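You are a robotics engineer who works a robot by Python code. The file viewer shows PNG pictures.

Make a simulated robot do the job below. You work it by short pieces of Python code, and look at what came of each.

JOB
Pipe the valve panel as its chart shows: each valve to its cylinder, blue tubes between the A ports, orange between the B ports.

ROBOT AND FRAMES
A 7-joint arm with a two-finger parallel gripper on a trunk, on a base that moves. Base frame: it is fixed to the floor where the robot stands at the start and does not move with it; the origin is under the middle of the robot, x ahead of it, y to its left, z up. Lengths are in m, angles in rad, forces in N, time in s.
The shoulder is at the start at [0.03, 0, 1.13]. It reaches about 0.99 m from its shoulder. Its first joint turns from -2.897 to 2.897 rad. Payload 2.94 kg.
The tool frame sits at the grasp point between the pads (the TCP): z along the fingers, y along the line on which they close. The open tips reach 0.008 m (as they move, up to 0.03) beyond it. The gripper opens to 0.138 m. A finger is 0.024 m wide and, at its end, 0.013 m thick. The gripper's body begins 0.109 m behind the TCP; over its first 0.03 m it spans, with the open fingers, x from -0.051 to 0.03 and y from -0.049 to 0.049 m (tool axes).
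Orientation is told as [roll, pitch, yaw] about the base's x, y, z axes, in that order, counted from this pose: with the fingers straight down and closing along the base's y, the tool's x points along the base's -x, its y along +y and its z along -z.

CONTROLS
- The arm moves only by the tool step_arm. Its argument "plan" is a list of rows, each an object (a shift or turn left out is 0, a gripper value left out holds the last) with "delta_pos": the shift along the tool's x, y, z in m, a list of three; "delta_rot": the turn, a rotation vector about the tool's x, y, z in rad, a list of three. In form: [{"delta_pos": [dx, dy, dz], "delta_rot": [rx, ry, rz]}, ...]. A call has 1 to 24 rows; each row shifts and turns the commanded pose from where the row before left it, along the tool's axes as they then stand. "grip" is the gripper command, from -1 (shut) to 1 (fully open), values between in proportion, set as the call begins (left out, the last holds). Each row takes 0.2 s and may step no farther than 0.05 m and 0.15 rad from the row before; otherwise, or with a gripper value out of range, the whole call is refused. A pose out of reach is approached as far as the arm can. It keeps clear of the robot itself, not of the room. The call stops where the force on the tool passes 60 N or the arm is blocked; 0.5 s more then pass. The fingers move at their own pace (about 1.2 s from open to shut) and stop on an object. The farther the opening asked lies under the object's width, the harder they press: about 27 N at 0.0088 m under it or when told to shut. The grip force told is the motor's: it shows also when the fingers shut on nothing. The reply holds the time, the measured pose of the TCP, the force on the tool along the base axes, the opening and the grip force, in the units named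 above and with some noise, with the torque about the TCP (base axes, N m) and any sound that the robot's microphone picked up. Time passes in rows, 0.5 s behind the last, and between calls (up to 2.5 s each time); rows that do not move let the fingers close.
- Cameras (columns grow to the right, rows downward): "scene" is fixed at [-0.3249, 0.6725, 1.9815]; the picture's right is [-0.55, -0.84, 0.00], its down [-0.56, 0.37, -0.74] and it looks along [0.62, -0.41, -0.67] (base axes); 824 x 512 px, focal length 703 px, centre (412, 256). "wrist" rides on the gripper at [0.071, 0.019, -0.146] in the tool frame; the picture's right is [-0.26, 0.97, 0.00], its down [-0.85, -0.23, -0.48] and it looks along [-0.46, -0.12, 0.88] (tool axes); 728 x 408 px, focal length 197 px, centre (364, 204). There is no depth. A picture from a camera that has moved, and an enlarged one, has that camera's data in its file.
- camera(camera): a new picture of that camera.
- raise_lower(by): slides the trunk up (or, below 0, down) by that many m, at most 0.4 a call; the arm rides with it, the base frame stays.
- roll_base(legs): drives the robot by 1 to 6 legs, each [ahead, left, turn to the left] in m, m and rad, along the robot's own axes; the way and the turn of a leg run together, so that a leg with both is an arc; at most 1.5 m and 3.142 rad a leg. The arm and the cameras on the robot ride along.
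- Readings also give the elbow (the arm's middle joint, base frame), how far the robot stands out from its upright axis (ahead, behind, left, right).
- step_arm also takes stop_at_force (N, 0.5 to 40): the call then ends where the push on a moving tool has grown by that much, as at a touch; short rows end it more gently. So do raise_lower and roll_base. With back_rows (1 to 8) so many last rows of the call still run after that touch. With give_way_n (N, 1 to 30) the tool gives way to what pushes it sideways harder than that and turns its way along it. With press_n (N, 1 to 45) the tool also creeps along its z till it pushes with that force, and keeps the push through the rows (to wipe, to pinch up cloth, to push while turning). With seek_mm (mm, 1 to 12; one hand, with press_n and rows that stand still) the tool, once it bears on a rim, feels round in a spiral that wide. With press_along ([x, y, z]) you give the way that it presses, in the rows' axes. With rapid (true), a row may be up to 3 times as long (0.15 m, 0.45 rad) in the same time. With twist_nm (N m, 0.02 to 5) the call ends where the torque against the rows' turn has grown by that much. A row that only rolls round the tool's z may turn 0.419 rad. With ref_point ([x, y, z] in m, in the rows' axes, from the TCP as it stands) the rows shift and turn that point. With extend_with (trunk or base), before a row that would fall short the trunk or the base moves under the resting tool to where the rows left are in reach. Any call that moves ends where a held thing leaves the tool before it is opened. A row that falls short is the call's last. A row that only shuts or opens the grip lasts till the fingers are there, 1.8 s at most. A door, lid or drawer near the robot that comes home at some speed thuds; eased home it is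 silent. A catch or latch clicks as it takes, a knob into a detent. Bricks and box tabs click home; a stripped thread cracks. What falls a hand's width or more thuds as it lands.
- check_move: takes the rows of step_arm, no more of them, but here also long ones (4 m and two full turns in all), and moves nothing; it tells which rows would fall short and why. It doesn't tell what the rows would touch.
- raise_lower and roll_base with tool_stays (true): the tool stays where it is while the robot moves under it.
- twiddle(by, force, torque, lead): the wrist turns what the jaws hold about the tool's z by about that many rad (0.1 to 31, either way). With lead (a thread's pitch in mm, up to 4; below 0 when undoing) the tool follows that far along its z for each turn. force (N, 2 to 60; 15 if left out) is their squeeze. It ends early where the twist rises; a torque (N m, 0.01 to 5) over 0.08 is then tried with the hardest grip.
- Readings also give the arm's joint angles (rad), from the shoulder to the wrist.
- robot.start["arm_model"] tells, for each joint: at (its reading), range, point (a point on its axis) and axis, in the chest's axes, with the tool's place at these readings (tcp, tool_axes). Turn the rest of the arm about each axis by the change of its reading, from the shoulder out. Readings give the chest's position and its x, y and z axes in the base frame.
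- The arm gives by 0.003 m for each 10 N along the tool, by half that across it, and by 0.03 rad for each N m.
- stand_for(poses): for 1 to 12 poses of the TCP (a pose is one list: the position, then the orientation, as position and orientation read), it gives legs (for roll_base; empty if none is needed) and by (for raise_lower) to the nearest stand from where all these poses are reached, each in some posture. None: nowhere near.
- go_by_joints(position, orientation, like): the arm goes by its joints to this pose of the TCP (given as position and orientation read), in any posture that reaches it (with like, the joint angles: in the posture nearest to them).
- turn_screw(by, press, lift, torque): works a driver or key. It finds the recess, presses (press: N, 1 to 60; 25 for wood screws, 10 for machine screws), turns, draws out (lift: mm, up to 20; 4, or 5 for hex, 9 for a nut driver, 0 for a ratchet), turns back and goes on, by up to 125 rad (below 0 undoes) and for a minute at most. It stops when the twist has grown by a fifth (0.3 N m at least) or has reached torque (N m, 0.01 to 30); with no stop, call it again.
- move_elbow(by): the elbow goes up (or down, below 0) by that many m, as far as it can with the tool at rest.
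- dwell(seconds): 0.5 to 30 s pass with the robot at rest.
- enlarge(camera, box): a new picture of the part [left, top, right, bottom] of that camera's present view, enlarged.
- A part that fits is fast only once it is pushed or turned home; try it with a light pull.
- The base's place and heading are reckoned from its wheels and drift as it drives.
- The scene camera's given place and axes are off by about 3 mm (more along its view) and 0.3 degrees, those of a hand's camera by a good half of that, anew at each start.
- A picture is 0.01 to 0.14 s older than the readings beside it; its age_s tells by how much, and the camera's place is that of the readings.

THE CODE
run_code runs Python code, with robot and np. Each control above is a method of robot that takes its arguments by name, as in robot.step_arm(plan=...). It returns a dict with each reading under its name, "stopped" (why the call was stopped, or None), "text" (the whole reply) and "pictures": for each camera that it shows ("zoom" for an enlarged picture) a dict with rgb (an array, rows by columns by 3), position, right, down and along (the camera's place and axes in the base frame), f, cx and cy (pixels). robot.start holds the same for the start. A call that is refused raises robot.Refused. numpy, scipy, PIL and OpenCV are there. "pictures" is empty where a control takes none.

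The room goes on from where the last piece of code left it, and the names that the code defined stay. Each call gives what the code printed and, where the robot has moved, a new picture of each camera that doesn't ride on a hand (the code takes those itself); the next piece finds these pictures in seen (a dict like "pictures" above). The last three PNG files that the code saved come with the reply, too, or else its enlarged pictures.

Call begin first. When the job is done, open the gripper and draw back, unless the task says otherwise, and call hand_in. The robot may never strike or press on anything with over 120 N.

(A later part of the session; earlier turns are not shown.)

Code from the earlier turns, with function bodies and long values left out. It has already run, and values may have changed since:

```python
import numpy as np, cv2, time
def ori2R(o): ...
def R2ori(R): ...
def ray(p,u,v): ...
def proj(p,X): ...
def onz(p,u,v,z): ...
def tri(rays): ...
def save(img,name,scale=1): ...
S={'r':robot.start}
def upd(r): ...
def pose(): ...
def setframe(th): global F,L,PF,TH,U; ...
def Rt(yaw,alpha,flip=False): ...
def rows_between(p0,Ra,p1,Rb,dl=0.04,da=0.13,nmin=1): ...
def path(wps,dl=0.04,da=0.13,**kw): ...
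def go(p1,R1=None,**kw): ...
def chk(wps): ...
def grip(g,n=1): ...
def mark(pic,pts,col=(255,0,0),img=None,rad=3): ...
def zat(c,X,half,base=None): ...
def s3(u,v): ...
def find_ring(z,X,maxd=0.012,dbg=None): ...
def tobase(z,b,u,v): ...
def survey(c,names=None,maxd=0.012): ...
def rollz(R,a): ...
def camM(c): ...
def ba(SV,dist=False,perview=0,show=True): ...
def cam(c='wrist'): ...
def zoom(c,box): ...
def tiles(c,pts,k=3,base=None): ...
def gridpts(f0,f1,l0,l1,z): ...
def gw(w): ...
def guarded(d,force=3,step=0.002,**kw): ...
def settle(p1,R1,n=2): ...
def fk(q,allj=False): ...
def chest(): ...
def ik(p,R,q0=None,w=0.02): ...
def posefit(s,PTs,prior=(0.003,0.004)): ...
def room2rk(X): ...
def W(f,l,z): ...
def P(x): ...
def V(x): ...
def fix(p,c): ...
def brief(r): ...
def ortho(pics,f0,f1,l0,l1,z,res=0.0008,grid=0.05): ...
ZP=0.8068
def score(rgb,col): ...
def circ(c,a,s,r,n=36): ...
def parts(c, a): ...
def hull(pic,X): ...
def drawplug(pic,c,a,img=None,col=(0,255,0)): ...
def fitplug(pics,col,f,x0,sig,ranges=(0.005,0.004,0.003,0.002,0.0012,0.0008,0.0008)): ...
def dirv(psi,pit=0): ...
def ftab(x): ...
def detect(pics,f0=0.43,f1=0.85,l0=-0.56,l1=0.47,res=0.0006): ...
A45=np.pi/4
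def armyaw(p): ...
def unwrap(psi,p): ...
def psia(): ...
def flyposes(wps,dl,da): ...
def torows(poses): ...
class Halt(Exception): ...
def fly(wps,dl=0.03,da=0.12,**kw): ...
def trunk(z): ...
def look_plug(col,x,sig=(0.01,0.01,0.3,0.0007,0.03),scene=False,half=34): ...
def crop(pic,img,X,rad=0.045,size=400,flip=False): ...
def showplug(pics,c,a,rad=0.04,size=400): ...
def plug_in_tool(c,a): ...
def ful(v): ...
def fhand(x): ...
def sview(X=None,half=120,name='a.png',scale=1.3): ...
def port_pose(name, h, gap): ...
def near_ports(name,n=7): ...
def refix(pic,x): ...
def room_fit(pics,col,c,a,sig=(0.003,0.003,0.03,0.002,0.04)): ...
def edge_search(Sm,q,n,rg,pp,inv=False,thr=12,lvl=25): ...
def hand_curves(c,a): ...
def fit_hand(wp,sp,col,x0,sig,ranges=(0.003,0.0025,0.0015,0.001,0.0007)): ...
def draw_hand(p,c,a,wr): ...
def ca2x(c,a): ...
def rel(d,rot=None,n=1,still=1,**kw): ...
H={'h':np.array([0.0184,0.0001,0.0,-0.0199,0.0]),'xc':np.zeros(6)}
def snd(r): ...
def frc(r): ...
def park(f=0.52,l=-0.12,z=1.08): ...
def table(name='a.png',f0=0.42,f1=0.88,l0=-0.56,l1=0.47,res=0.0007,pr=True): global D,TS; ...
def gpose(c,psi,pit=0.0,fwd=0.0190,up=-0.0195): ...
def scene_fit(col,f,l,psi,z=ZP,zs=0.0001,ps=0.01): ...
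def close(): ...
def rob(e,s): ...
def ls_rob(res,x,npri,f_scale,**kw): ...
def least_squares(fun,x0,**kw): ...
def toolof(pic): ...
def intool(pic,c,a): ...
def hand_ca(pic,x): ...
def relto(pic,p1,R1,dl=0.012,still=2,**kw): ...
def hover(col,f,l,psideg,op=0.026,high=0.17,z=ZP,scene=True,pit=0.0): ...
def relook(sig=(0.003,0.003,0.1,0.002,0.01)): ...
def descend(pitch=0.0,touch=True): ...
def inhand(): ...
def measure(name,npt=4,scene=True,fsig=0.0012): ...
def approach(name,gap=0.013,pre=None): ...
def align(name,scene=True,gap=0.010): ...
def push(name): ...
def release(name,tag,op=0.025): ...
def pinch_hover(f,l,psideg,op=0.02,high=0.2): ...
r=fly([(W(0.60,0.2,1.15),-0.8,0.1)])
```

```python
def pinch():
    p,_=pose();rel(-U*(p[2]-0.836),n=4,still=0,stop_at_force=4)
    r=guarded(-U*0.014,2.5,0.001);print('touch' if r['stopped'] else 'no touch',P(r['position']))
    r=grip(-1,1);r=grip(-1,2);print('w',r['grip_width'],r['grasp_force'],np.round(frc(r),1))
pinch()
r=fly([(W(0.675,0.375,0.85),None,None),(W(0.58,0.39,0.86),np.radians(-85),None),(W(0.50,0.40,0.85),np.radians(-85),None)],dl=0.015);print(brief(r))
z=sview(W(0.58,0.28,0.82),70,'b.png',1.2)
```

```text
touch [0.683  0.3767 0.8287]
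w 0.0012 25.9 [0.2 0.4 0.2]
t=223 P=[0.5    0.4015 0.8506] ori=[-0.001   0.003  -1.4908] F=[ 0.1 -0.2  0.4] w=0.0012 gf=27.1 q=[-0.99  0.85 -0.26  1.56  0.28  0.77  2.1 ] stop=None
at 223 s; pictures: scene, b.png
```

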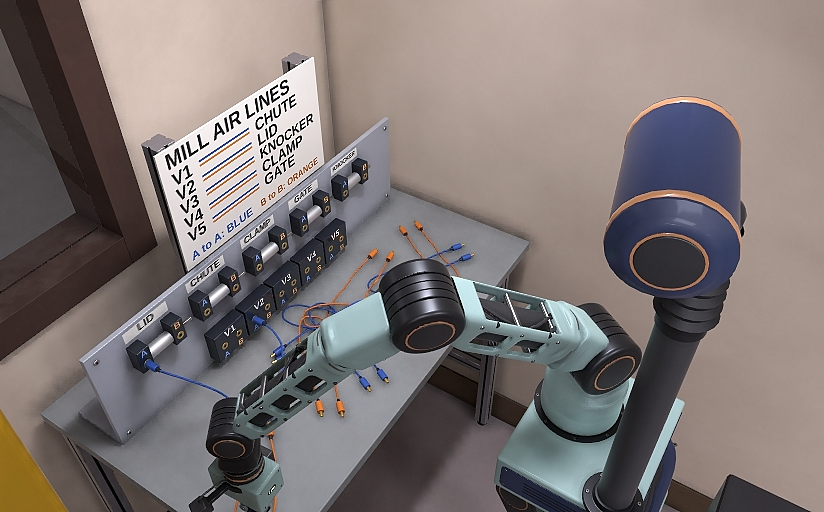

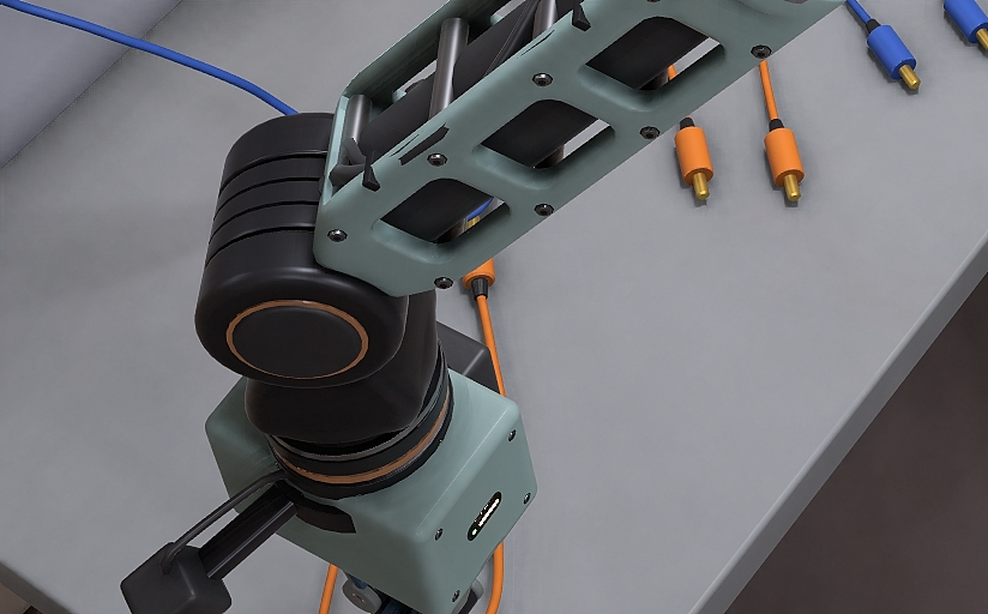

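```python
b=cam();save(np.rot90(b['rgb'],2),'w.png',1.5)
TW=tiles('wrist',gridpts(0.45,0.75,0.15,0.46,0.8),k=2.5)
save(ortho(TW,0.42,0.80,0.05,0.50,ZP,0.0007),'a.png')
```

```text
at 224 s; pictures: w.png, a.png
```

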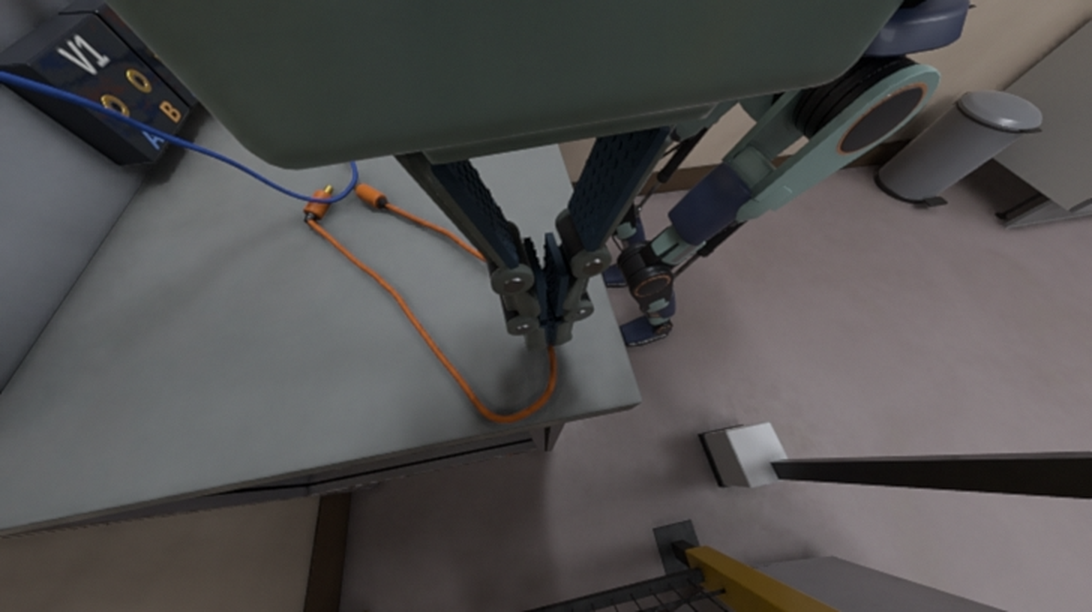

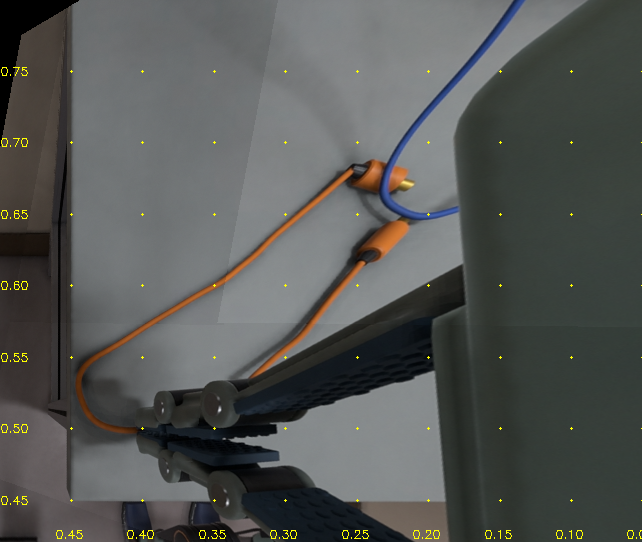

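```python
r=fly([(W(0.45,0.46,0.87),np.radians(-70),None),(W(0.43,0.46,0.90),np.radians(-60),None),(W(0.475,0.41,0.84),np.radians(-65),None)],dl=0.015);print(brief(r))
r=fly([(W(0.475,0.41,0.832),None,None)],stop_at_force=4)
r=grip(gw(0.022),1);r=fly([(W(0.475,0.41,0.95),None,None),(W(0.55,0.2,1.12),-0.5,0.3)]);r=park(0.52,-0.12,1.15);print(brief(r))
table(l0=-0.1,l1=0.50)
b=cam();save(np.rot90(b['rgb'],2),'w.png',1.5)
```

```text
t=228 P=[0.4758 0.4079 0.8401] ori=[-0.006   0.003  -1.1288] F=[ 0.2 -0.1 -0.1] w=0.0000 gf=27.2 q=[-0.98  0.84 -0.17  1.6   0.2   0.72  1.83] stop=None
t=235 P=[ 0.5198 -0.1171  1.1558] ori=[ 0.     -0.502   0.0042] F=[ 0.8  0.6 -0.2] w=0.0220 gf=0.0 q=[-0.74 -0.39 -0.91  2.18 -0.31  0.73 -0.04] stop=None
b 0.746 0.070 81; b 0.727 0.084 67; b 0.577 -0.094 -170; b 0.562 -0.052 -170; b 0.542 0.043 154; b 0.524 0.006 154; o 0.615 0.314 -43; o 0.584 0.139 138; o 0.585 0.268 101; o 0.549 0.117 138
at 235 s; pictures: scene, a.png, w.png
```

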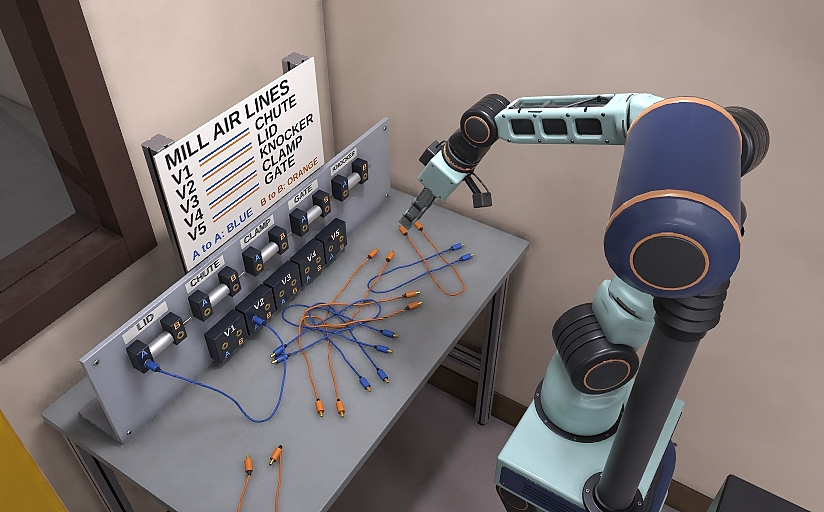

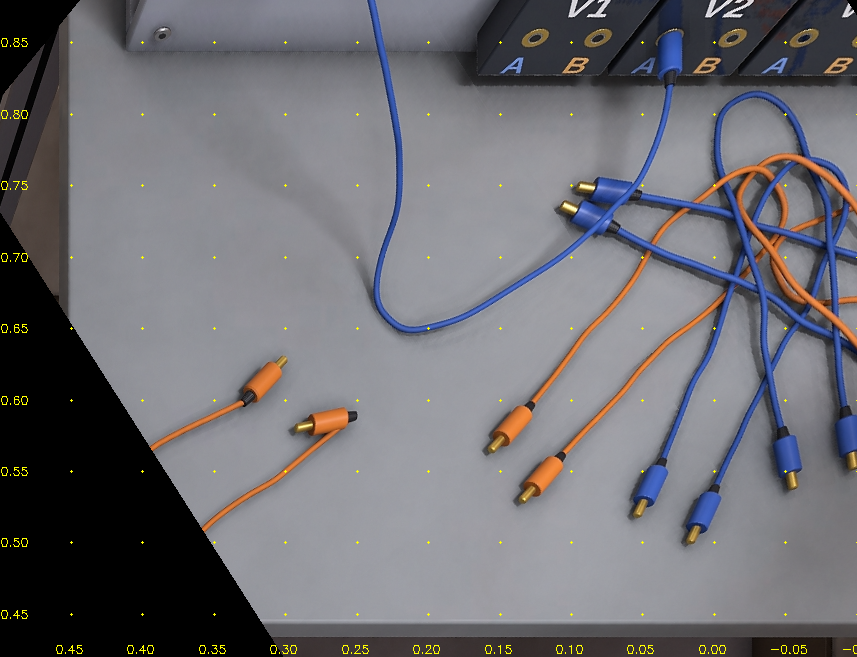

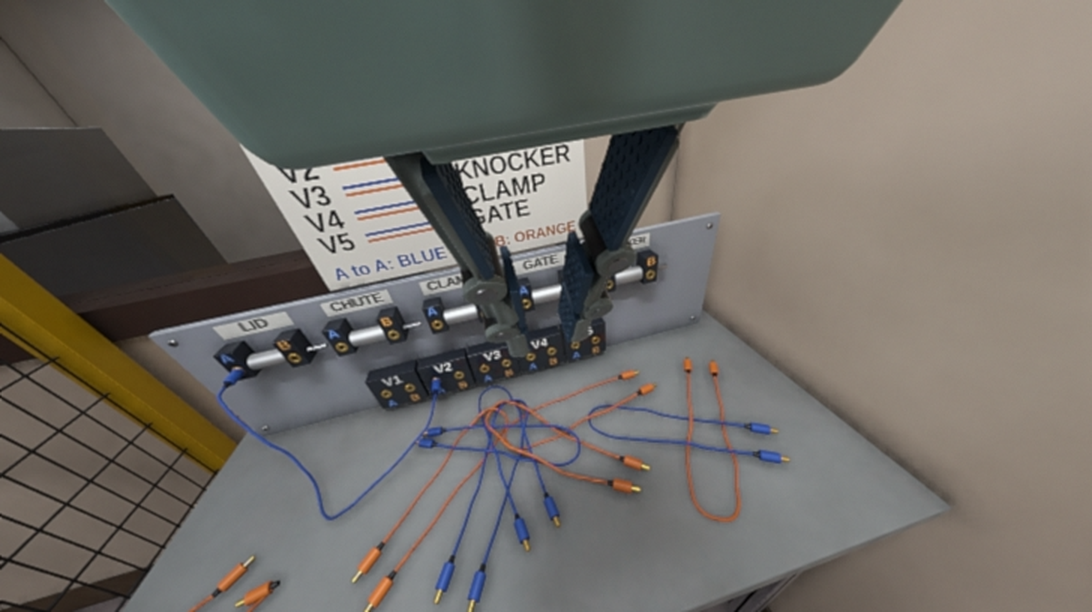

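```python
def posture(p1,psi,al):
    R1=Rt(psi,al);q,e=ik(p1,R1)
    r=upd(robot.go_by_joints(position=[float(v) for v in p1],orientation=[float(v) for v in R2ori(R1)],like=[float(v) for v in q]));print('posture',brief(r));return r
posture(W(0.60,0.05,1.25),0,0.4);trunk(0.95)
hover('o',0.615,0.314,-43);im=[H['img']]
descend();im.append(H['img'])
save(np.hstack(im),'a.png')
```

```text
posture t=237 P=[0.5993 0.0515 1.2485] ori=[-0.003  -0.402  -0.0028] F=[-0.2 -0.6 -0.6] w=0.0220 gf=0.0 q=[-0.33 -0.02 -0.18  1.69 -0.07  1.08  0.17] stop=None
scene plug [0.6122 0.3163 0.8068] psi -43.1 pitch -0.4 err 0.02 frac 1.00
t=244 P=[0.5971 0.3293 0.8703] ori=[ 0.005  -0.78   -0.7538] F=[ 0.8 -0.4  0.3] w=0.0261 gf=0.1 q=[-1.    0.67 -0.09  1.44 -0.77  1.25  2.01] stop=None
plug [0.6106 0.3189 0.8093] psi -43.4 pitch -0.8 err 0.04 frac 0.95
plug [0.6101 0.3193 0.8099] psi -43.4 pitch -0.7 err 0.06 frac 0.90
plug [0.6109 0.3191 0.8103] psi -43.5 pitch -0.6 err 0.02 frac 0.86
touch in tool [ 18.3   0.5 -19.5] [ 1.    -0.001 -0.011]
at 249 s; pictures: scene, a.png
```

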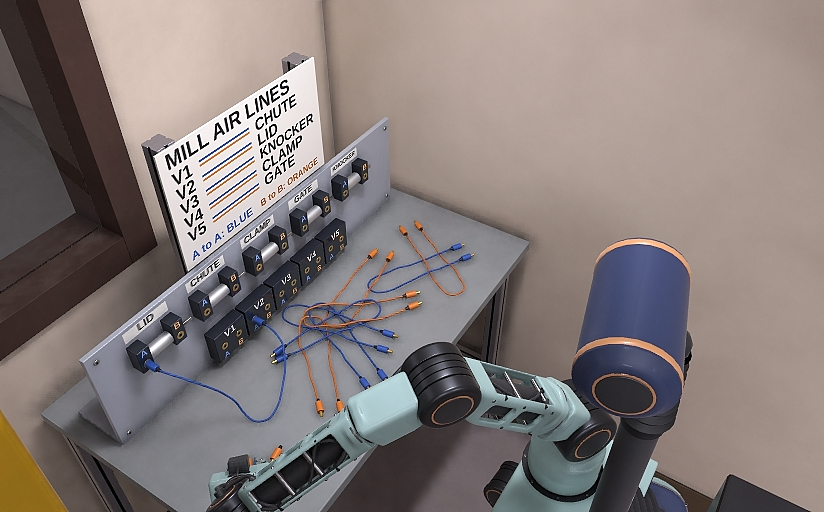

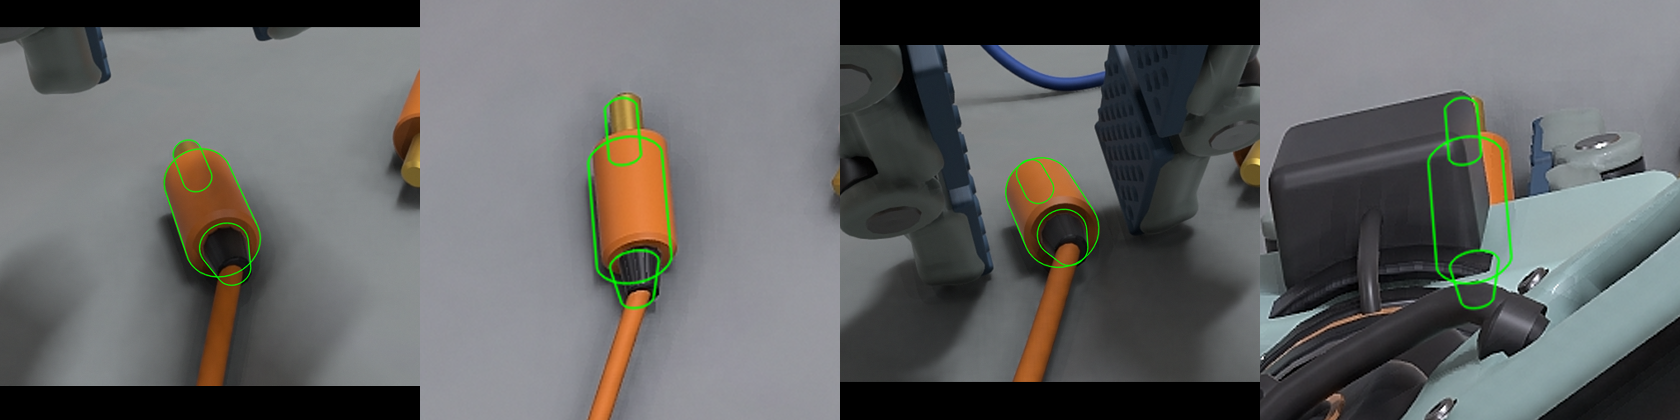

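```python
close()
r=fly([(pose()[0]+U*0.05,None,None)],dl=0.015);im=[inhand()]
r=fly([(W(0.56,0.22,0.96),np.radians(-30),A45),(W(0.62,0.05,0.97),0,A45)],dl=0.02)
approach('V2B');align('V2B');im.append(H['img'])
save(np.hstack(im),'a.png')
```

```text
closed w=0.0130 gf=26.9 F=[-0.4 -0.1 -0.1]
in hand [ 18.3   0.7 -20.7] [1.    0.003 0.013] {'front': 21, 'rel': 25, 'pin': 0}
t=260 P=[0.7612 0.0195 0.8752] ori=[-0.005  -0.785  -0.0008] F=[ 0.  -0.4  0.1] w=0.0130 gf=26.8 q=[-0.17  0.38 -0.15  1.92  0.16  0.07 -0.1 ] stop=None
V2B rings 4 0.01 camoff [ 0.3  1.2 -0.8] {'front': 23, 'rel': 28, 'pin': 28} tip-port mm [-12.1  -0.7  -2.4] yaw/pitch -0.004 0.015 in hand [ 18.3   0.6 -20.8]
V2B rings 4 0.02 camoff [ 0.2 -1.9 -1. ] {'front': 23, 'rel': 29, 'pin': 27} tip-port mm [-10.4   0.5  -0.5] yaw/pitch -0.001 0.016 in hand [ 18.3   0.7 -20.8]
V2B rings 4 0.03 camoff [-0.5  0.4 -1.3] {'front': 23, 'rel': 29, 'pin': 27} tip-port mm [-10.5   0.5   0.5] yaw/pitch -0.005 0.016 in hand [ 18.2   0.6 -20.7]
V2B rings 4 0.02 camoff [-0.1  1.  -0.8] {'front': 23, 'rel': 29, 'pin': 27} tip-port mm [-9.9 -0.4 -0.6] yaw/pitch -0.002 0.016 in hand [ 18.3   0.6 -20.8]
at 263 s; pictures: scene
```

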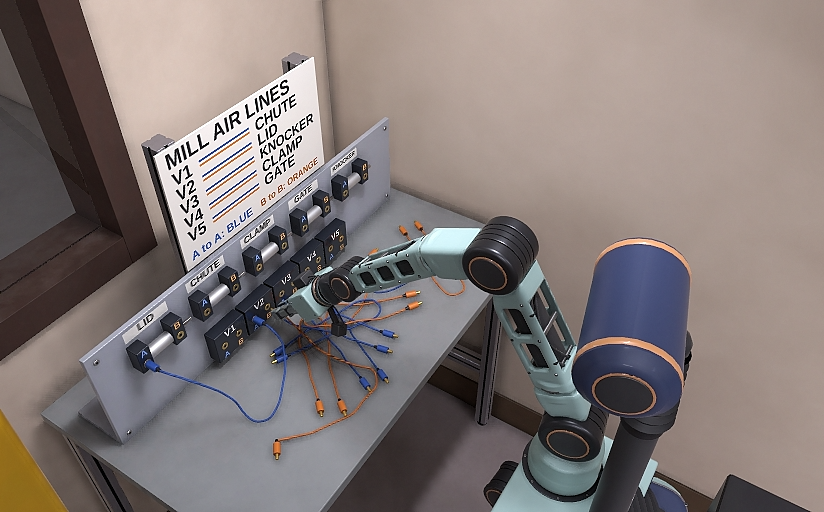

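```python
def align(name,scene=True,gap=0.010,tol=0.0008):
    ims=[]
    for i in range(5):
        err,x,cnt=measure(name,scene=scene);ims.append(H['img'])
        if cnt['front']<12:raise Halt('poor fit')
        if i==0 and cnt['pin']>=15:H['h'][[0,3]]=H['last'][[0,3]]
        if np.hypot(err[1],err[2])<tol or i==4:break
        if np.hypot(err[1],err[2])>0.008:raise Halt('far off')
        k=1 if i==0 else 0.7
        rel(PF@np.array([-gap-err[0],-err[1]*k,-err[2]*k]),n=1,still=2)
    H['img']=ims[-1];return err
def park(f=0.58,l=-0.17,z=1.12): return fly([(W(f,l,z),0,0.4)])
push('V2B');release('V2B','O4');r=park();table()
```

```text
770:[0, 0, 0] 772:[0, 0, 0] 773:[-1, 1, 0] 775:[-3, 0, -1] 777:[-4, 1, -1] 778:[-7, 1, 1] 779:[-10, 1, 1] 781:[-10, 1, 0] 783:[-9, 1, -1]* 783:[-9, 1, -1] 783:[-13, 1, 0] 783:[-18, 0, 1] snap True cmd depth 20
pull 783:[-4, 1, -1] 783:[-1, 1, -1] 783:[2, 0, -1] 783:[4, 0, -2] w 0.013
released [0.2 0.5 0. ] []
b 0.746 0.071 77; b 0.727 0.085 66; b 0.590 -0.427 -122; b 0.576 -0.095 -171; b 0.562 -0.052 -170; b 0.551 -0.406 -120; b 0.543 0.043 155; b 0.524 0.006 154; o 0.844 -0.014 -14; o 0.754 -0.294 -92; o 0.740 -0.408 -29; o 0.717 -0.446 -30; o 0.712 -0.309 -79; o 0.598 -0.225 -131; o 0.594 0.258 131; o 0.584 0.139 138; o 0.573 -0.197 -121; o 0.547 0.115 143
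at 286 s; pictures: scene, a.png
```

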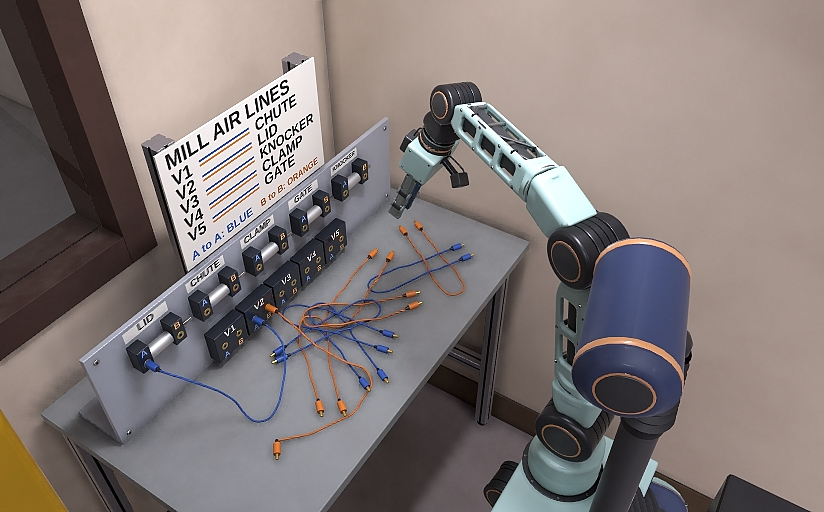

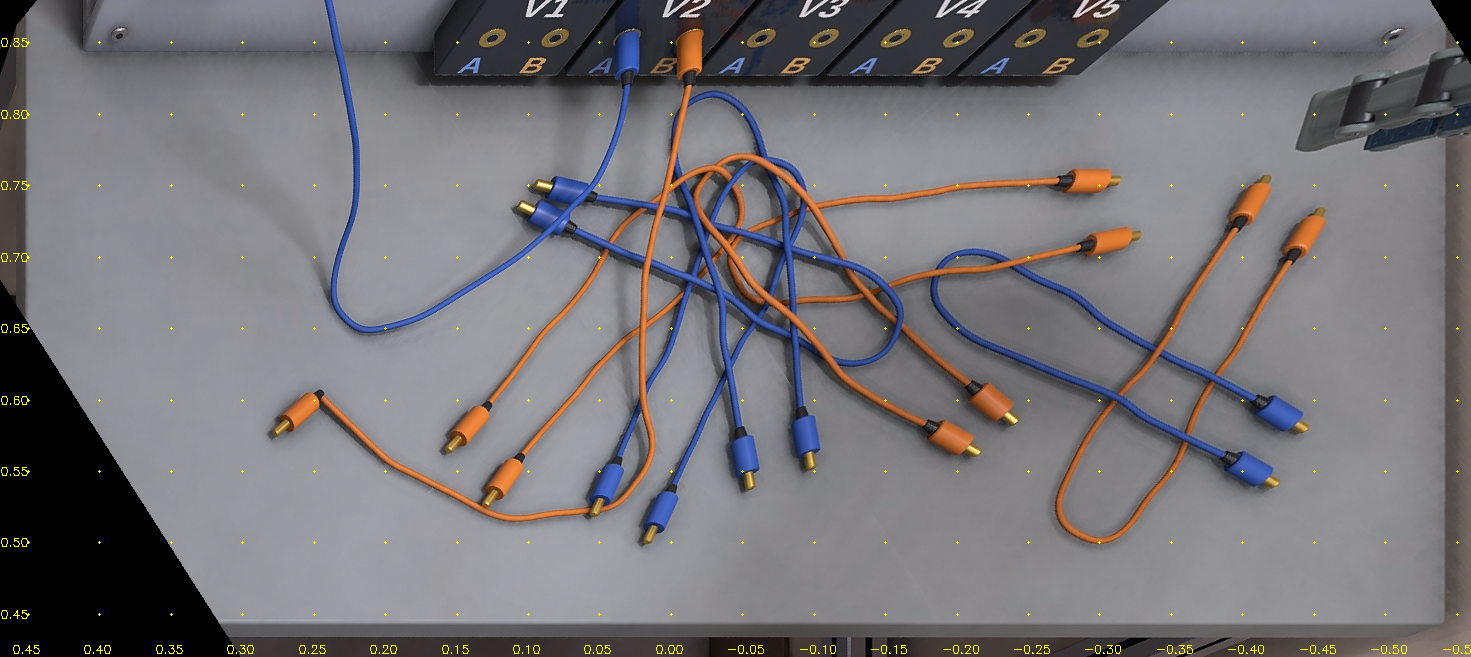

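```python
def vpose(c,psi): return np.array([c[0],c[1],c[2]+0.0195])-dirv(psi)*0.001,Rt(psi,0.0)
def vhover(col,f,l,psideg,op=0.026,high=0.2,flip=0,scene=True,z=ZP):
    x=np.array([f,l,np.radians(psideg),z,0])
    if scene:x,pic=scene_fit(col,f,l,np.radians(psideg),z)
    c,a=ftab(x);pt=x[2]+flip*np.pi;p1,R1=vpose(c,pt)
    r=fly([(p1+U*high,pt,0.0),(p1+U*0.05,pt,0.0)],grip=gw(op));r=upd(robot.dwell(seconds=0.5));print(brief(r))
    x1=x.copy();x1[3]+=0.0015
    x1,pics=look_plug(col,x1,sig=(0.005,0.005,0.1,0.002,0.02))
    H.update(x=x1,col=col,pic=pics[0],flip=flip,img=showplug(pics,*ftab(x1),size=420));return x1
def vgrasp(touch=True):
    x=H['x'];p1,R1=vpose(ftab(x)[0],x[2]+H['flip']*np.pi)
    relto(H['pic'],p1+U*0.007,R1,still=0,stop_at_force=4)
    r=guarded(-U*(0.012 if touch else 0.005),2.5,0.001);print('touch' if r['stopped'] else 'no touch',P(r['position']))
    rel(U*0.0008,still=0);r=grip(-1,1);r=grip(-1,1);print('closed w=%.4f'%r['grip_width'],np.round(frc(r),1))
    if not 0.0115<r['grip_width']<0.0155:raise Halt('odd width')
def setdown(op=0.024):
    p,_=pose()
    if p[2]>0.838: rel(-U*(p[2]-0.836),n=int((p[2]-0.836)/0.01)+1,still=0,stop_at_force=4)
    r=guarded(-U*0.014,2.5,0.001);print('set down','touch' if r['stopped'] else 'no touch',P(r['position']))
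    r=grip(gw(op),1);r=upd(robot.dwell(seconds=0.5))
def tilt_regrasp():
    p,R=pose();ps,_=psia();q=P(p+dirv(ps)*0.001)
    r=fly([(p+U*0.03,None,None)],dl=0.015);r=upd(robot.dwell(seconds=0.5))
    x,pics=look_plug(H['col'],np.array([q[0],q[1],ps+H['flip']*np.pi,ZP+0.002,0]),sig=(0.005,0.005,0.2,0.002,0.02))
    x[2]=unwrap(x[2],p);c,a=ftab(x);p1,R1=gpose(c,x[2]);im=showplug(pics,c,a,size=420)
    r=fly([(p1+U*0.04,x[2],A45)],dl=0.015);r=upd(robot.dwell(seconds=0.5));H['x']=x;relook(sig=(0.005,0.005,0.1,0.002,0.01))
    descend();H['img']=np.hstack([im,H['img']])
vhover('o',0.594,0.258,131);im=[H['img']]
vgrasp()
r=fly([(pose()[0]+U*0.02,None,None),(W(0.56,0.26,0.85),np.radians(60),0),(W(0.555,0.25,0.845),np.radians(10),0)],dl=0.015,da=0.1)
setdown();tilt_regrasp();im.append(H['img'])
save(np.hstack(im),'a.png')
```

```text
scene plug [0.5916 0.2602 0.8068] psi 131.2 pitch 0.4 err 0.03 frac 1.00
t=292 P=[0.5921 0.2603 0.8776] ori=[0.002  0.006  2.2922] F=[ 0.7 -0.2  0.5] w=0.0253 gf=0.1 q=[-0.41  0.5   0.15  1.45 -0.09  1.19 -1.73] stop=None
plug [0.5898 0.263  0.8096] psi 131.2 pitch -0.5 err 0.07 frac 0.91
touch [0.5899 0.2608 0.8298]
closed w=0.0134 [-0.2 -0.1 -0. ]
set down touch [0.5546 0.2518 0.83  ]
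plug [0.5531 0.2546 0.8092] psi 15.0 pitch -0.1 err 0.16 frac 0.17
plug [0.5547 0.2546 0.8098] psi 9.0 pitch -0.0 err 0.19 frac 0.11
Traceback (most recent call last):
  File "code48", line 32, in <module>
    setdown();tilt_regrasp();im.append(H['img'])
              ~~~~~~~~~~~~^^
  File "code48", line 28, in tilt_regrasp
    descend();H['img']=np.hstack([im,H['img']])
    ~~~~~~~^^
  File "code34", line 34, in descend
    relto(H['pic'],p1+U*0.012,R1,stop_at_force=5);relook()
    ~~~~~^^^^^^^^^^^^^^^^^^^^^^^^^^^^^^^^^^^^^^^^
  File "code34", line 17, in relto
    if r['stopped']:raise Halt(r['text'])
                    ^^^^^^^^^^^^^^^^^^^^^
Halt: time: 312.6
position: [0.388, 0.4443, 0.8663]
orientation: [0.003, -0.787, 0.686]
ft_force: [-0.5, -0.1, -0.1]
ft_torque: [0.0, 0.01, -0.03]
grip_width: 0.024
grasp_force: 0.1
joint angles: [-0.853, 0.058, -0.138, 2.398, -1.724, 0.304, 2.061]
elbow: [0.1295, 0.0991, 1.3091]
joints allow a turn about the tool's z of: [0.873, -1.396]
trunk travel left (down, up): [-0.171, 0.283]
robot x, y, heading: [0.0827, 0.0393, 0.413]
stands out: [0.478, 0.283, 0.284, 0.283]
chest position: [0.0838, 0.0359, 0.9502]
chest axes: [[0.9157, 0.4018, 0.0], [-0.4018, 0.9157, -0.0001], [0.0, 0.0001, 1.0]]
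stops so far: 1
stopped in row 1: the arm was blocked (arm near the robot's body); the commanded pose is now the measured one
at 313 s; pictures: scene, 687_zoom.png, 703_zoom.png, 708_zoom.png
```

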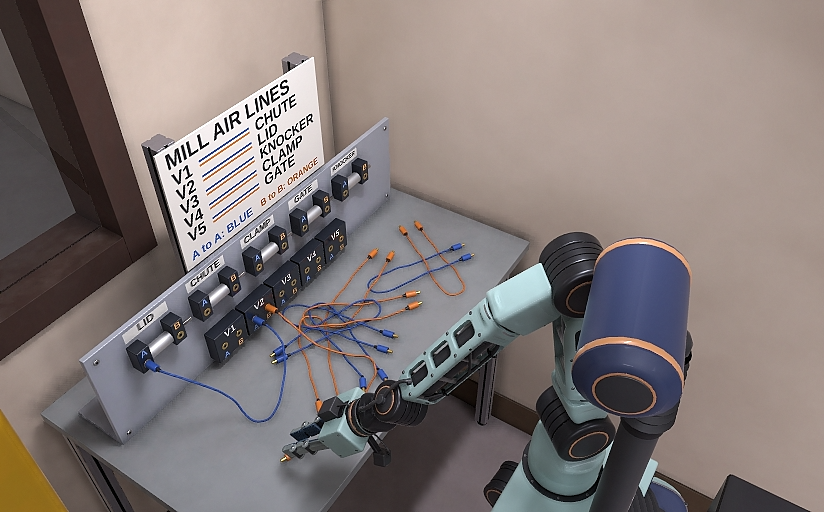

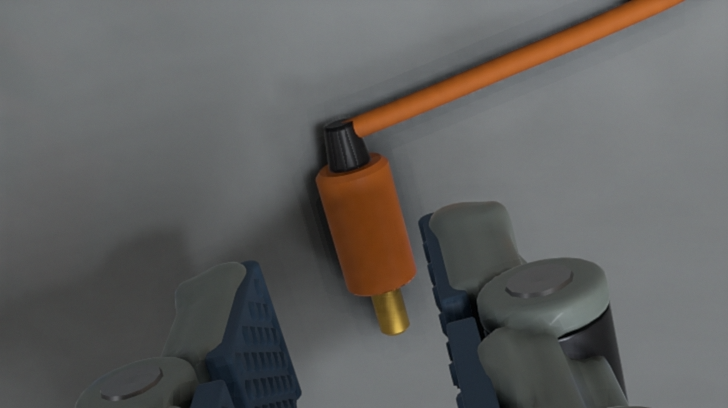

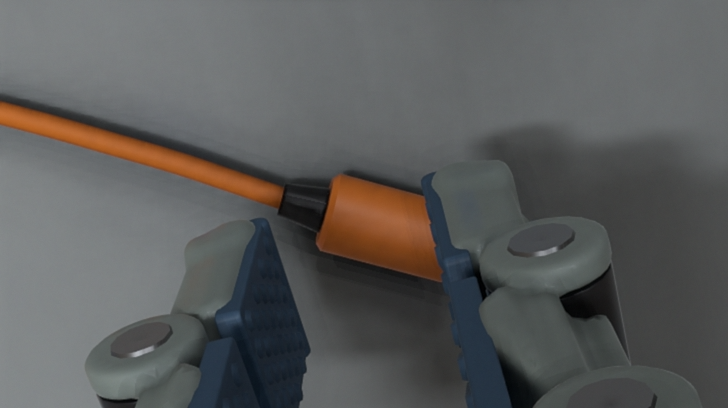

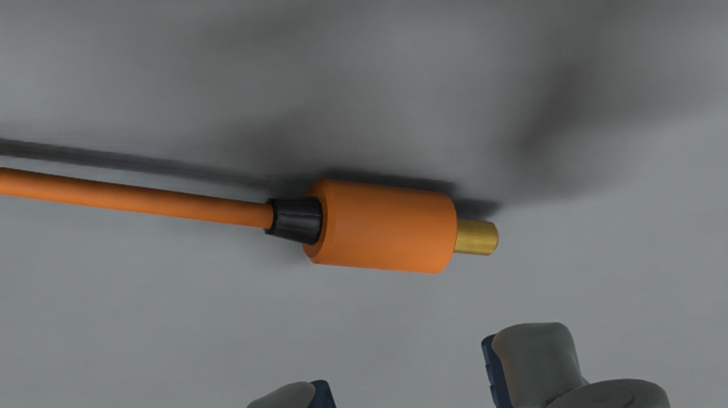

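```python
_look=look_plug
def look_plug(col,x,sig=(0.01,0.01,0.3,0.0007,0.03),scene=False,half=34,minfrac=0.45):
    c,a=ftab(x);pics=[zat('wrist',c,half)]
    x1,e,fr=fitplug(pics,col,ftab,x,np.array(sig));c,a=ftab(x1)
    print('plug',np.round(x1[[0,1,3]],4),'psi %.1f pitch %.1f err %.2f frac %.2f'%(np.degrees(x1[2]),np.degrees(x1[4]),e,fr))
    if fr<minfrac:
        save(showplug(pics,c,a,size=600),'a.png');raise Halt('poor plug fit')
    return x1,pics
r=fly([(W(0.56,0.22,0.98),np.radians(60),0.6)]);print(brief(r))
b=cam();z=zat('wrist',W(0.555,0.25,ZP),60,b)
d=detect([z],0.50,0.61,0.19,0.31);print(d)
save(ortho([b,z],0.48,0.66,0.13,0.35,ZP,0.0004),'a.png')
```

```text
t=317 P=[0.5616 0.2176 0.9786] ori=[ 0.001  -0.597   1.0492] F=[ 0.7  1.  -0.1] w=0.0240 gf=0.0 q=[ 0.96  0.94  1.92  1.96 -0.91  1.01  0.08] stop=None
[('o', np.float64(0.5614899280575539), np.float64(0.26044820143884895), np.float64(1.1839842459935592))]
at 317 s; pictures: scene, a.png
```

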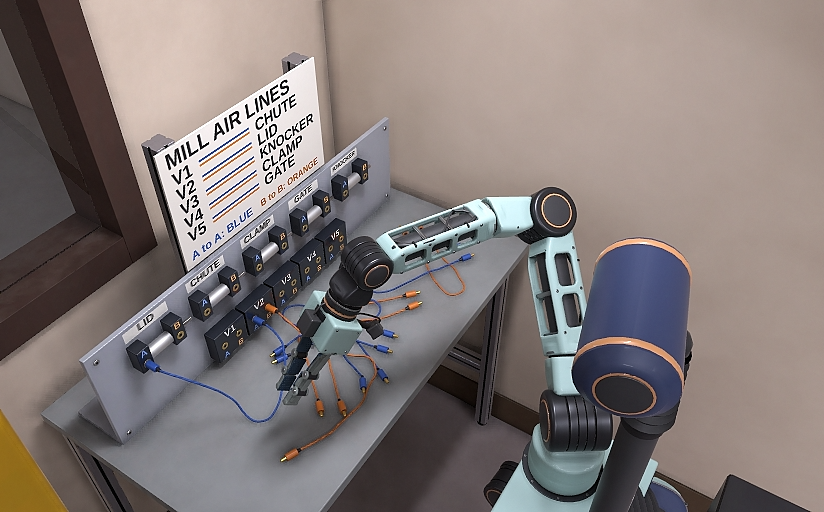

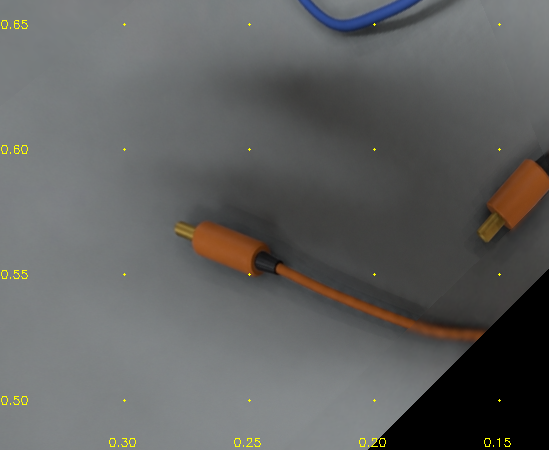

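```python
print(P(S['r']['elbow']))
r=upd(robot.move_elbow(by=0.15));print(brief(r),P(r['elbow']))
hover('o',0.561,0.258,68,high=0.12);im=[H['img']];print(P(S['r']['elbow']))
descend();im.append(H['img'])
save(np.hstack(im),'a.png')
```

```text
[ 0.3083 -0.2173  1.1703]
t=319 P=[0.5621 0.2173 0.9787] ori=[-0.001  -0.597   1.0472] F=[0.3 0.3 0.7] w=0.0240 gf=0.0 q=[ 1.19  0.18  1.55  1.96  0.32  0.74 -0.92] stop=None [ 0.1745 -0.0466  1.3047]
scene plug [0.5596 0.2538 0.8068] psi 68.4 pitch -0.1 err 0.02 frac 0.92
t=321 P=[0.5503 0.2378 0.8732] ori=[ 0.005  -0.786   1.1932] F=[ 0.7  0.6 -0.8] w=0.0264 gf=0.1 q=[ 0.96  0.59  1.38  2.2   0.18  0.32 -1.13] stop=None
plug [0.5585 0.2545 0.8107] psi 68.2 pitch -0.6 err 0.05 frac 0.98
[ 0.2635 -0.15    1.2497]
plug [0.5591 0.2548 0.8105] psi 68.2 pitch -0.8 err 0.02 frac 0.96
plug [0.5584 0.2527 0.8099] psi 68.3 pitch -0.7 err 0.01 frac 0.90
touch in tool [ 18.9  -0.7 -19.7] [ 1.     0.001 -0.012]
at 326 s; pictures: scene, a.png
```

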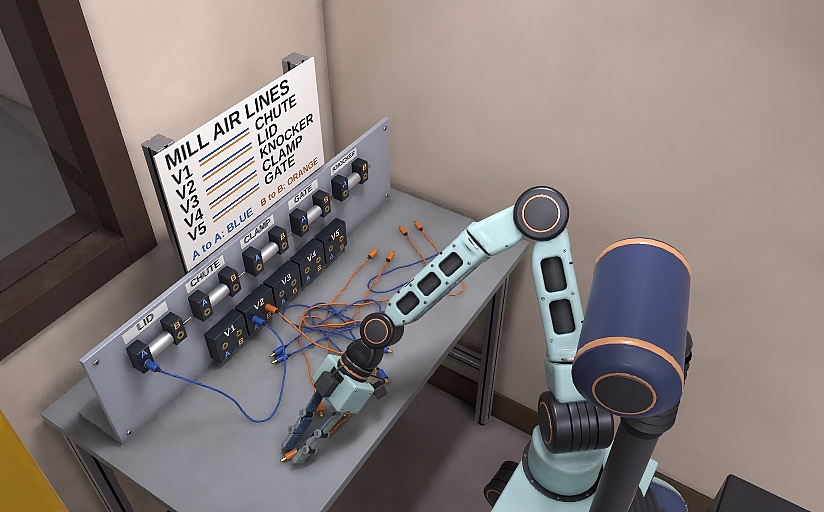

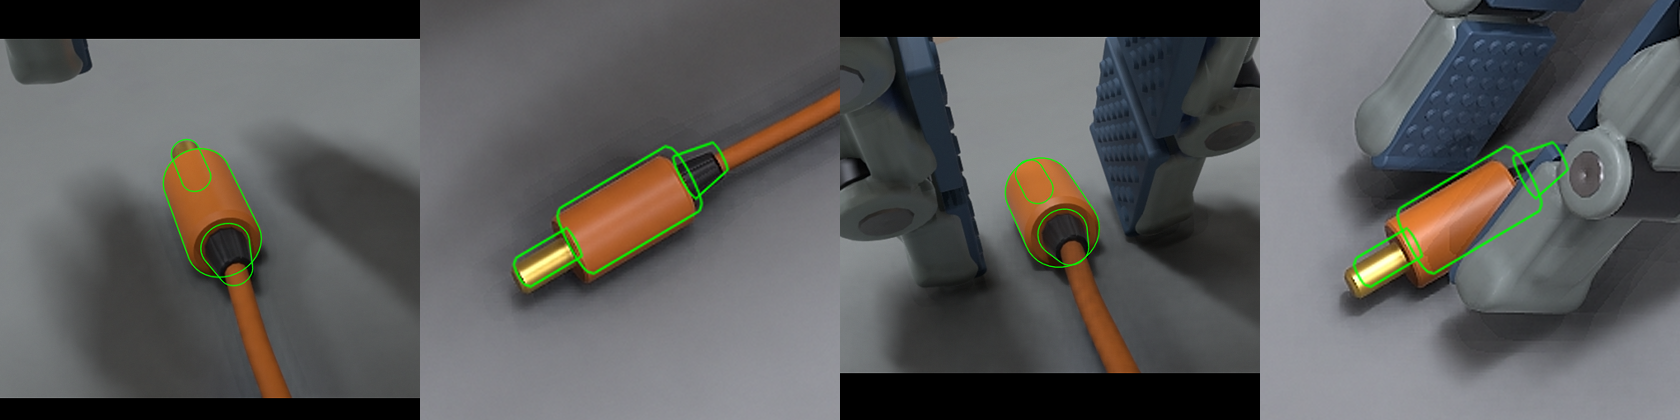

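```python
close()
p=pose()[0]
r=fly([(p+U*0.03-F*0.02,None,None)],dl=0.015);im=[inhand()]
r=fly([(W(0.54,0.20,0.96),np.radians(55),A45),(W(0.62,0.22,1.04),np.radians(20),A45)],dl=0.02);print(brief(r),P(r['elbow']))
approach('LIDB');align('LIDB');im.append(H['img'])
save(np.hstack(im),'a.png')
```

```text
closed w=0.0131 gf=26.9 F=[-0.1  0.  -0.4]
in hand [ 19.    0.6 -20.3] [1.    0.008 0.016] {'front': 23, 'rel': 30, 'pin': 0}
t=332 P=[0.6213 0.2209 1.0392] ori=[ 0.005  -0.788   0.3462] F=[-0.2  0.2 -1.1] w=0.0131 gf=27.0 q=[ 2.02  0.07  2.5   1.96 -0.26  0.47  0.3 ] stop=None [ 0.1368 -0.0089  1.3137]
t=337 P=[0.7599 0.2412 0.9981] ori=[-0.002  -0.789   0.0002] F=[-0.9  0.5  0.4] w=0.0131 gf=26.4 q=[ 0.17  0.55  0.98  1.52 -1.22  0.89  1.21] stop=None
LIDB rings 4 0.05 camoff [ 0.2 -0.1  0.1] {'front': 23, 'rel': 27, 'pin': 26} tip-port mm [-13.4   1.9   0.7] yaw/pitch 0.010 0.017 in hand [ 17.7   0.7 -19.9]
LIDB rings 4 0.03 camoff [-0.5 -0.6  0.2] {'front': 22, 'rel': 27, 'pin': 25} tip-port mm [-10.8  -0.2   0.5] yaw/pitch 0.020 0.016 in hand [ 17.7   0.8 -19.9]
at 338 s; pictures: scene, a.png
```

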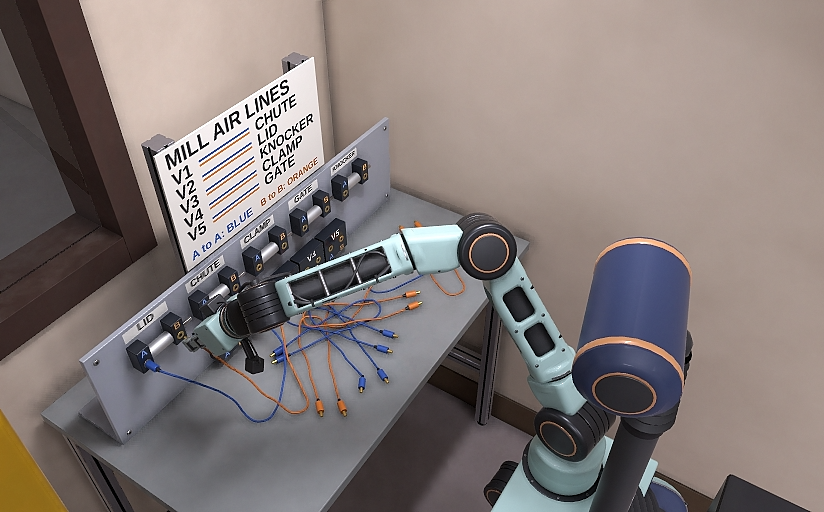

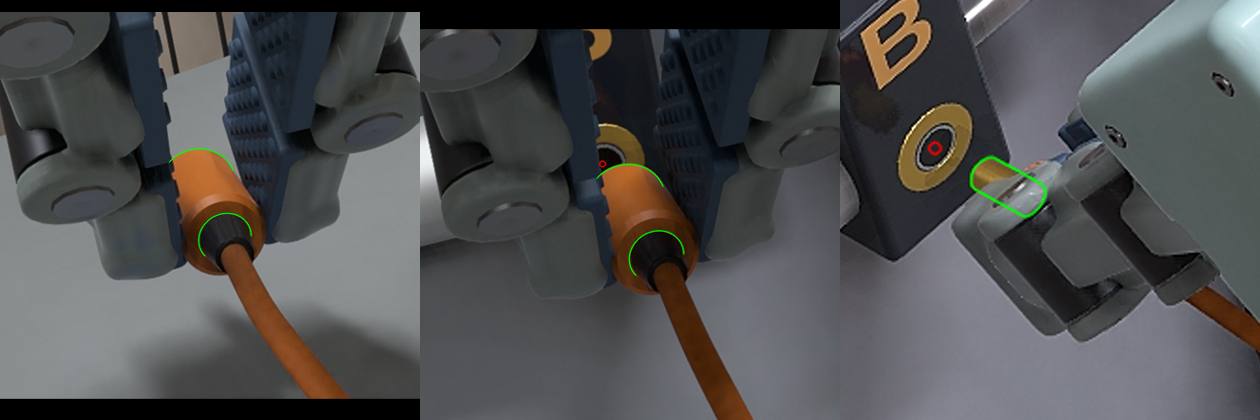

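```python
push('LIDB');release('LIDB','O4')
r=fly([(W(0.66,0.15,1.12),0,0.6)])
def park(f=0.60,l=-0.17,z=1.14): return posture(W(f,l,z),0,0.35)
r=park();table()
b=cam();save(np.rot90(b['rgb'],2),'w.png',1.5)
```

```text
772:[0, 0, 0] 774:[0, 0, 0] 775:[-2, -1, 0] 776:[-4, -2, 0] 779:[-5, -2, -1] 779:[-7, -1, -2] 781:[-11, -1, -1] 783:[-9, 0, -2]* 785:[-10, 0, -1] 785:[-14, -1, 0] 785:[-18, -3, 1] snap True cmd depth 18
pull 784:[1, 1, 0] 784:[2, 2, 0] 783:[4, 2, 2] w 0.0128
released [ 0.4 -0.8  0.3] []
posture t=360 P=[ 0.5993 -0.1705  1.1397] ori=[ 0.005  -0.348  -0.0018] F=[-0.5 -0.2  0.4] w=0.0250 gf=0.1 q=[ 0.47  0.14  0.07  1.26  0.13  1.42 -0.4 ] stop=None
b 0.747 0.076 116; b 0.731 0.090 -16; b 0.590 -0.427 -122; b 0.576 -0.094 -171; b 0.562 -0.052 -170; b 0.551 -0.406 -120; b 0.547 0.045 121; b 0.524 0.005 152; o 0.844 -0.014 -18; o 0.754 -0.294 -92; o 0.740 -0.408 -29; o 0.717 -0.446 -30; o 0.712 -0.309 -79; o 0.598 -0.225 -131; o 0.584 0.139 138; o 0.573 -0.197 -121; o 0.547 0.115 144
at 360 s; pictures: scene, a.png, w.png
```

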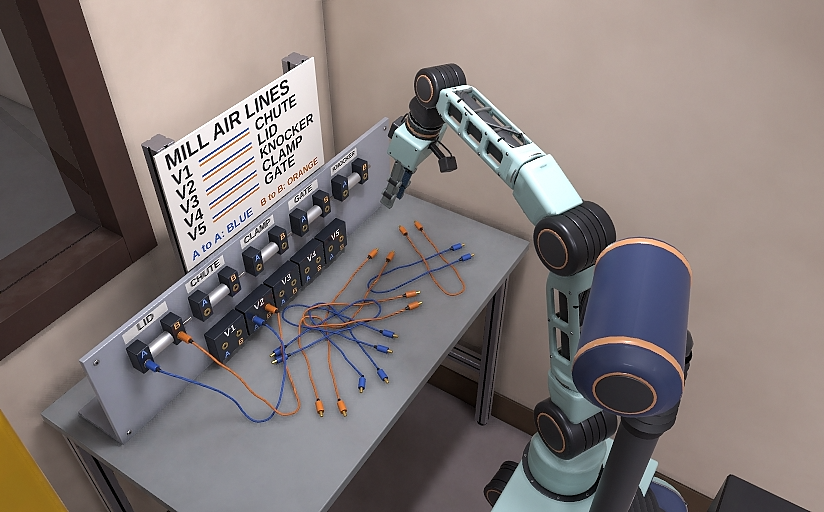

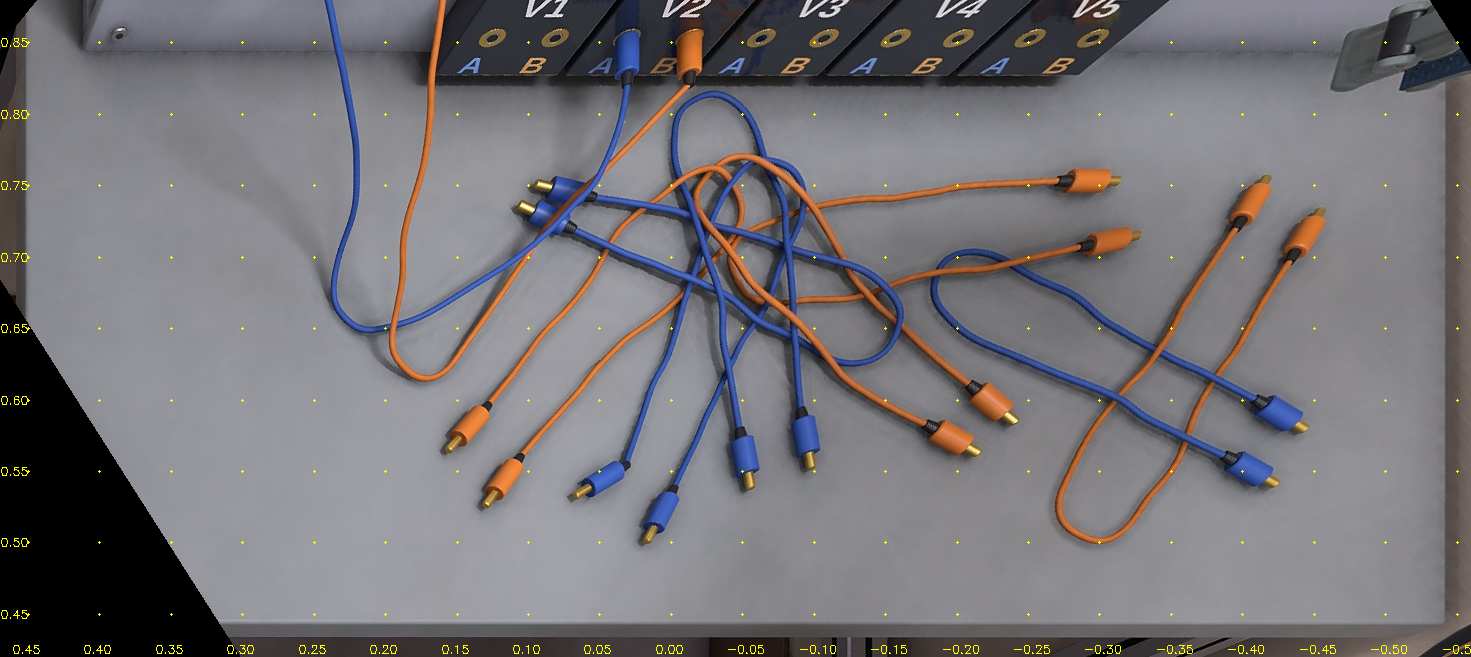

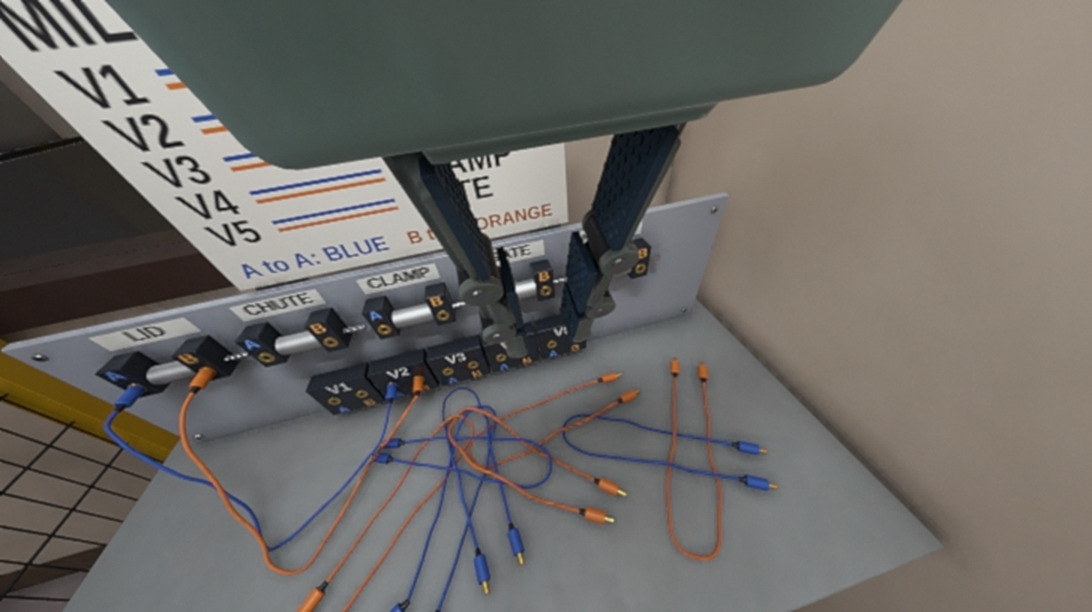

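```python
hover('o',0.573,-0.197,-121);im=[H['img']];print(P(S['r']['elbow']))
descend();im.append(H['img'])
save(np.hstack(im),'a.png')
```

```text
scene plug [ 0.5739 -0.195   0.8068] psi -118.4 pitch -0.4 err 0.06 frac 0.96
t=366 P=[ 0.584  -0.1776  0.8727] ori=[ 0.006  -0.789  -2.0718] F=[-0.1 -0.8 -0.9] w=0.0253 gf=0.1 q=[-0.05  0.64 -0.09  1.49 -0.64  1.45  2.26] stop=None
plug [ 0.5738 -0.1918  0.8103] psi -119.1 pitch -0.8 err 0.05 frac 0.92
[0.3601 0.0102 1.2233]
plug [ 0.5739 -0.19    0.81  ] psi -119.1 pitch -0.8 err 0.02 frac 0.88
plug [ 0.575  -0.1909  0.811 ] psi -119.3 pitch -0.8 err 0.01 frac 0.84
touch in tool [ 18.4   0.2 -19.5] [ 1.     0.003 -0.013]
at 371 s; pictures: scene, a.png
```

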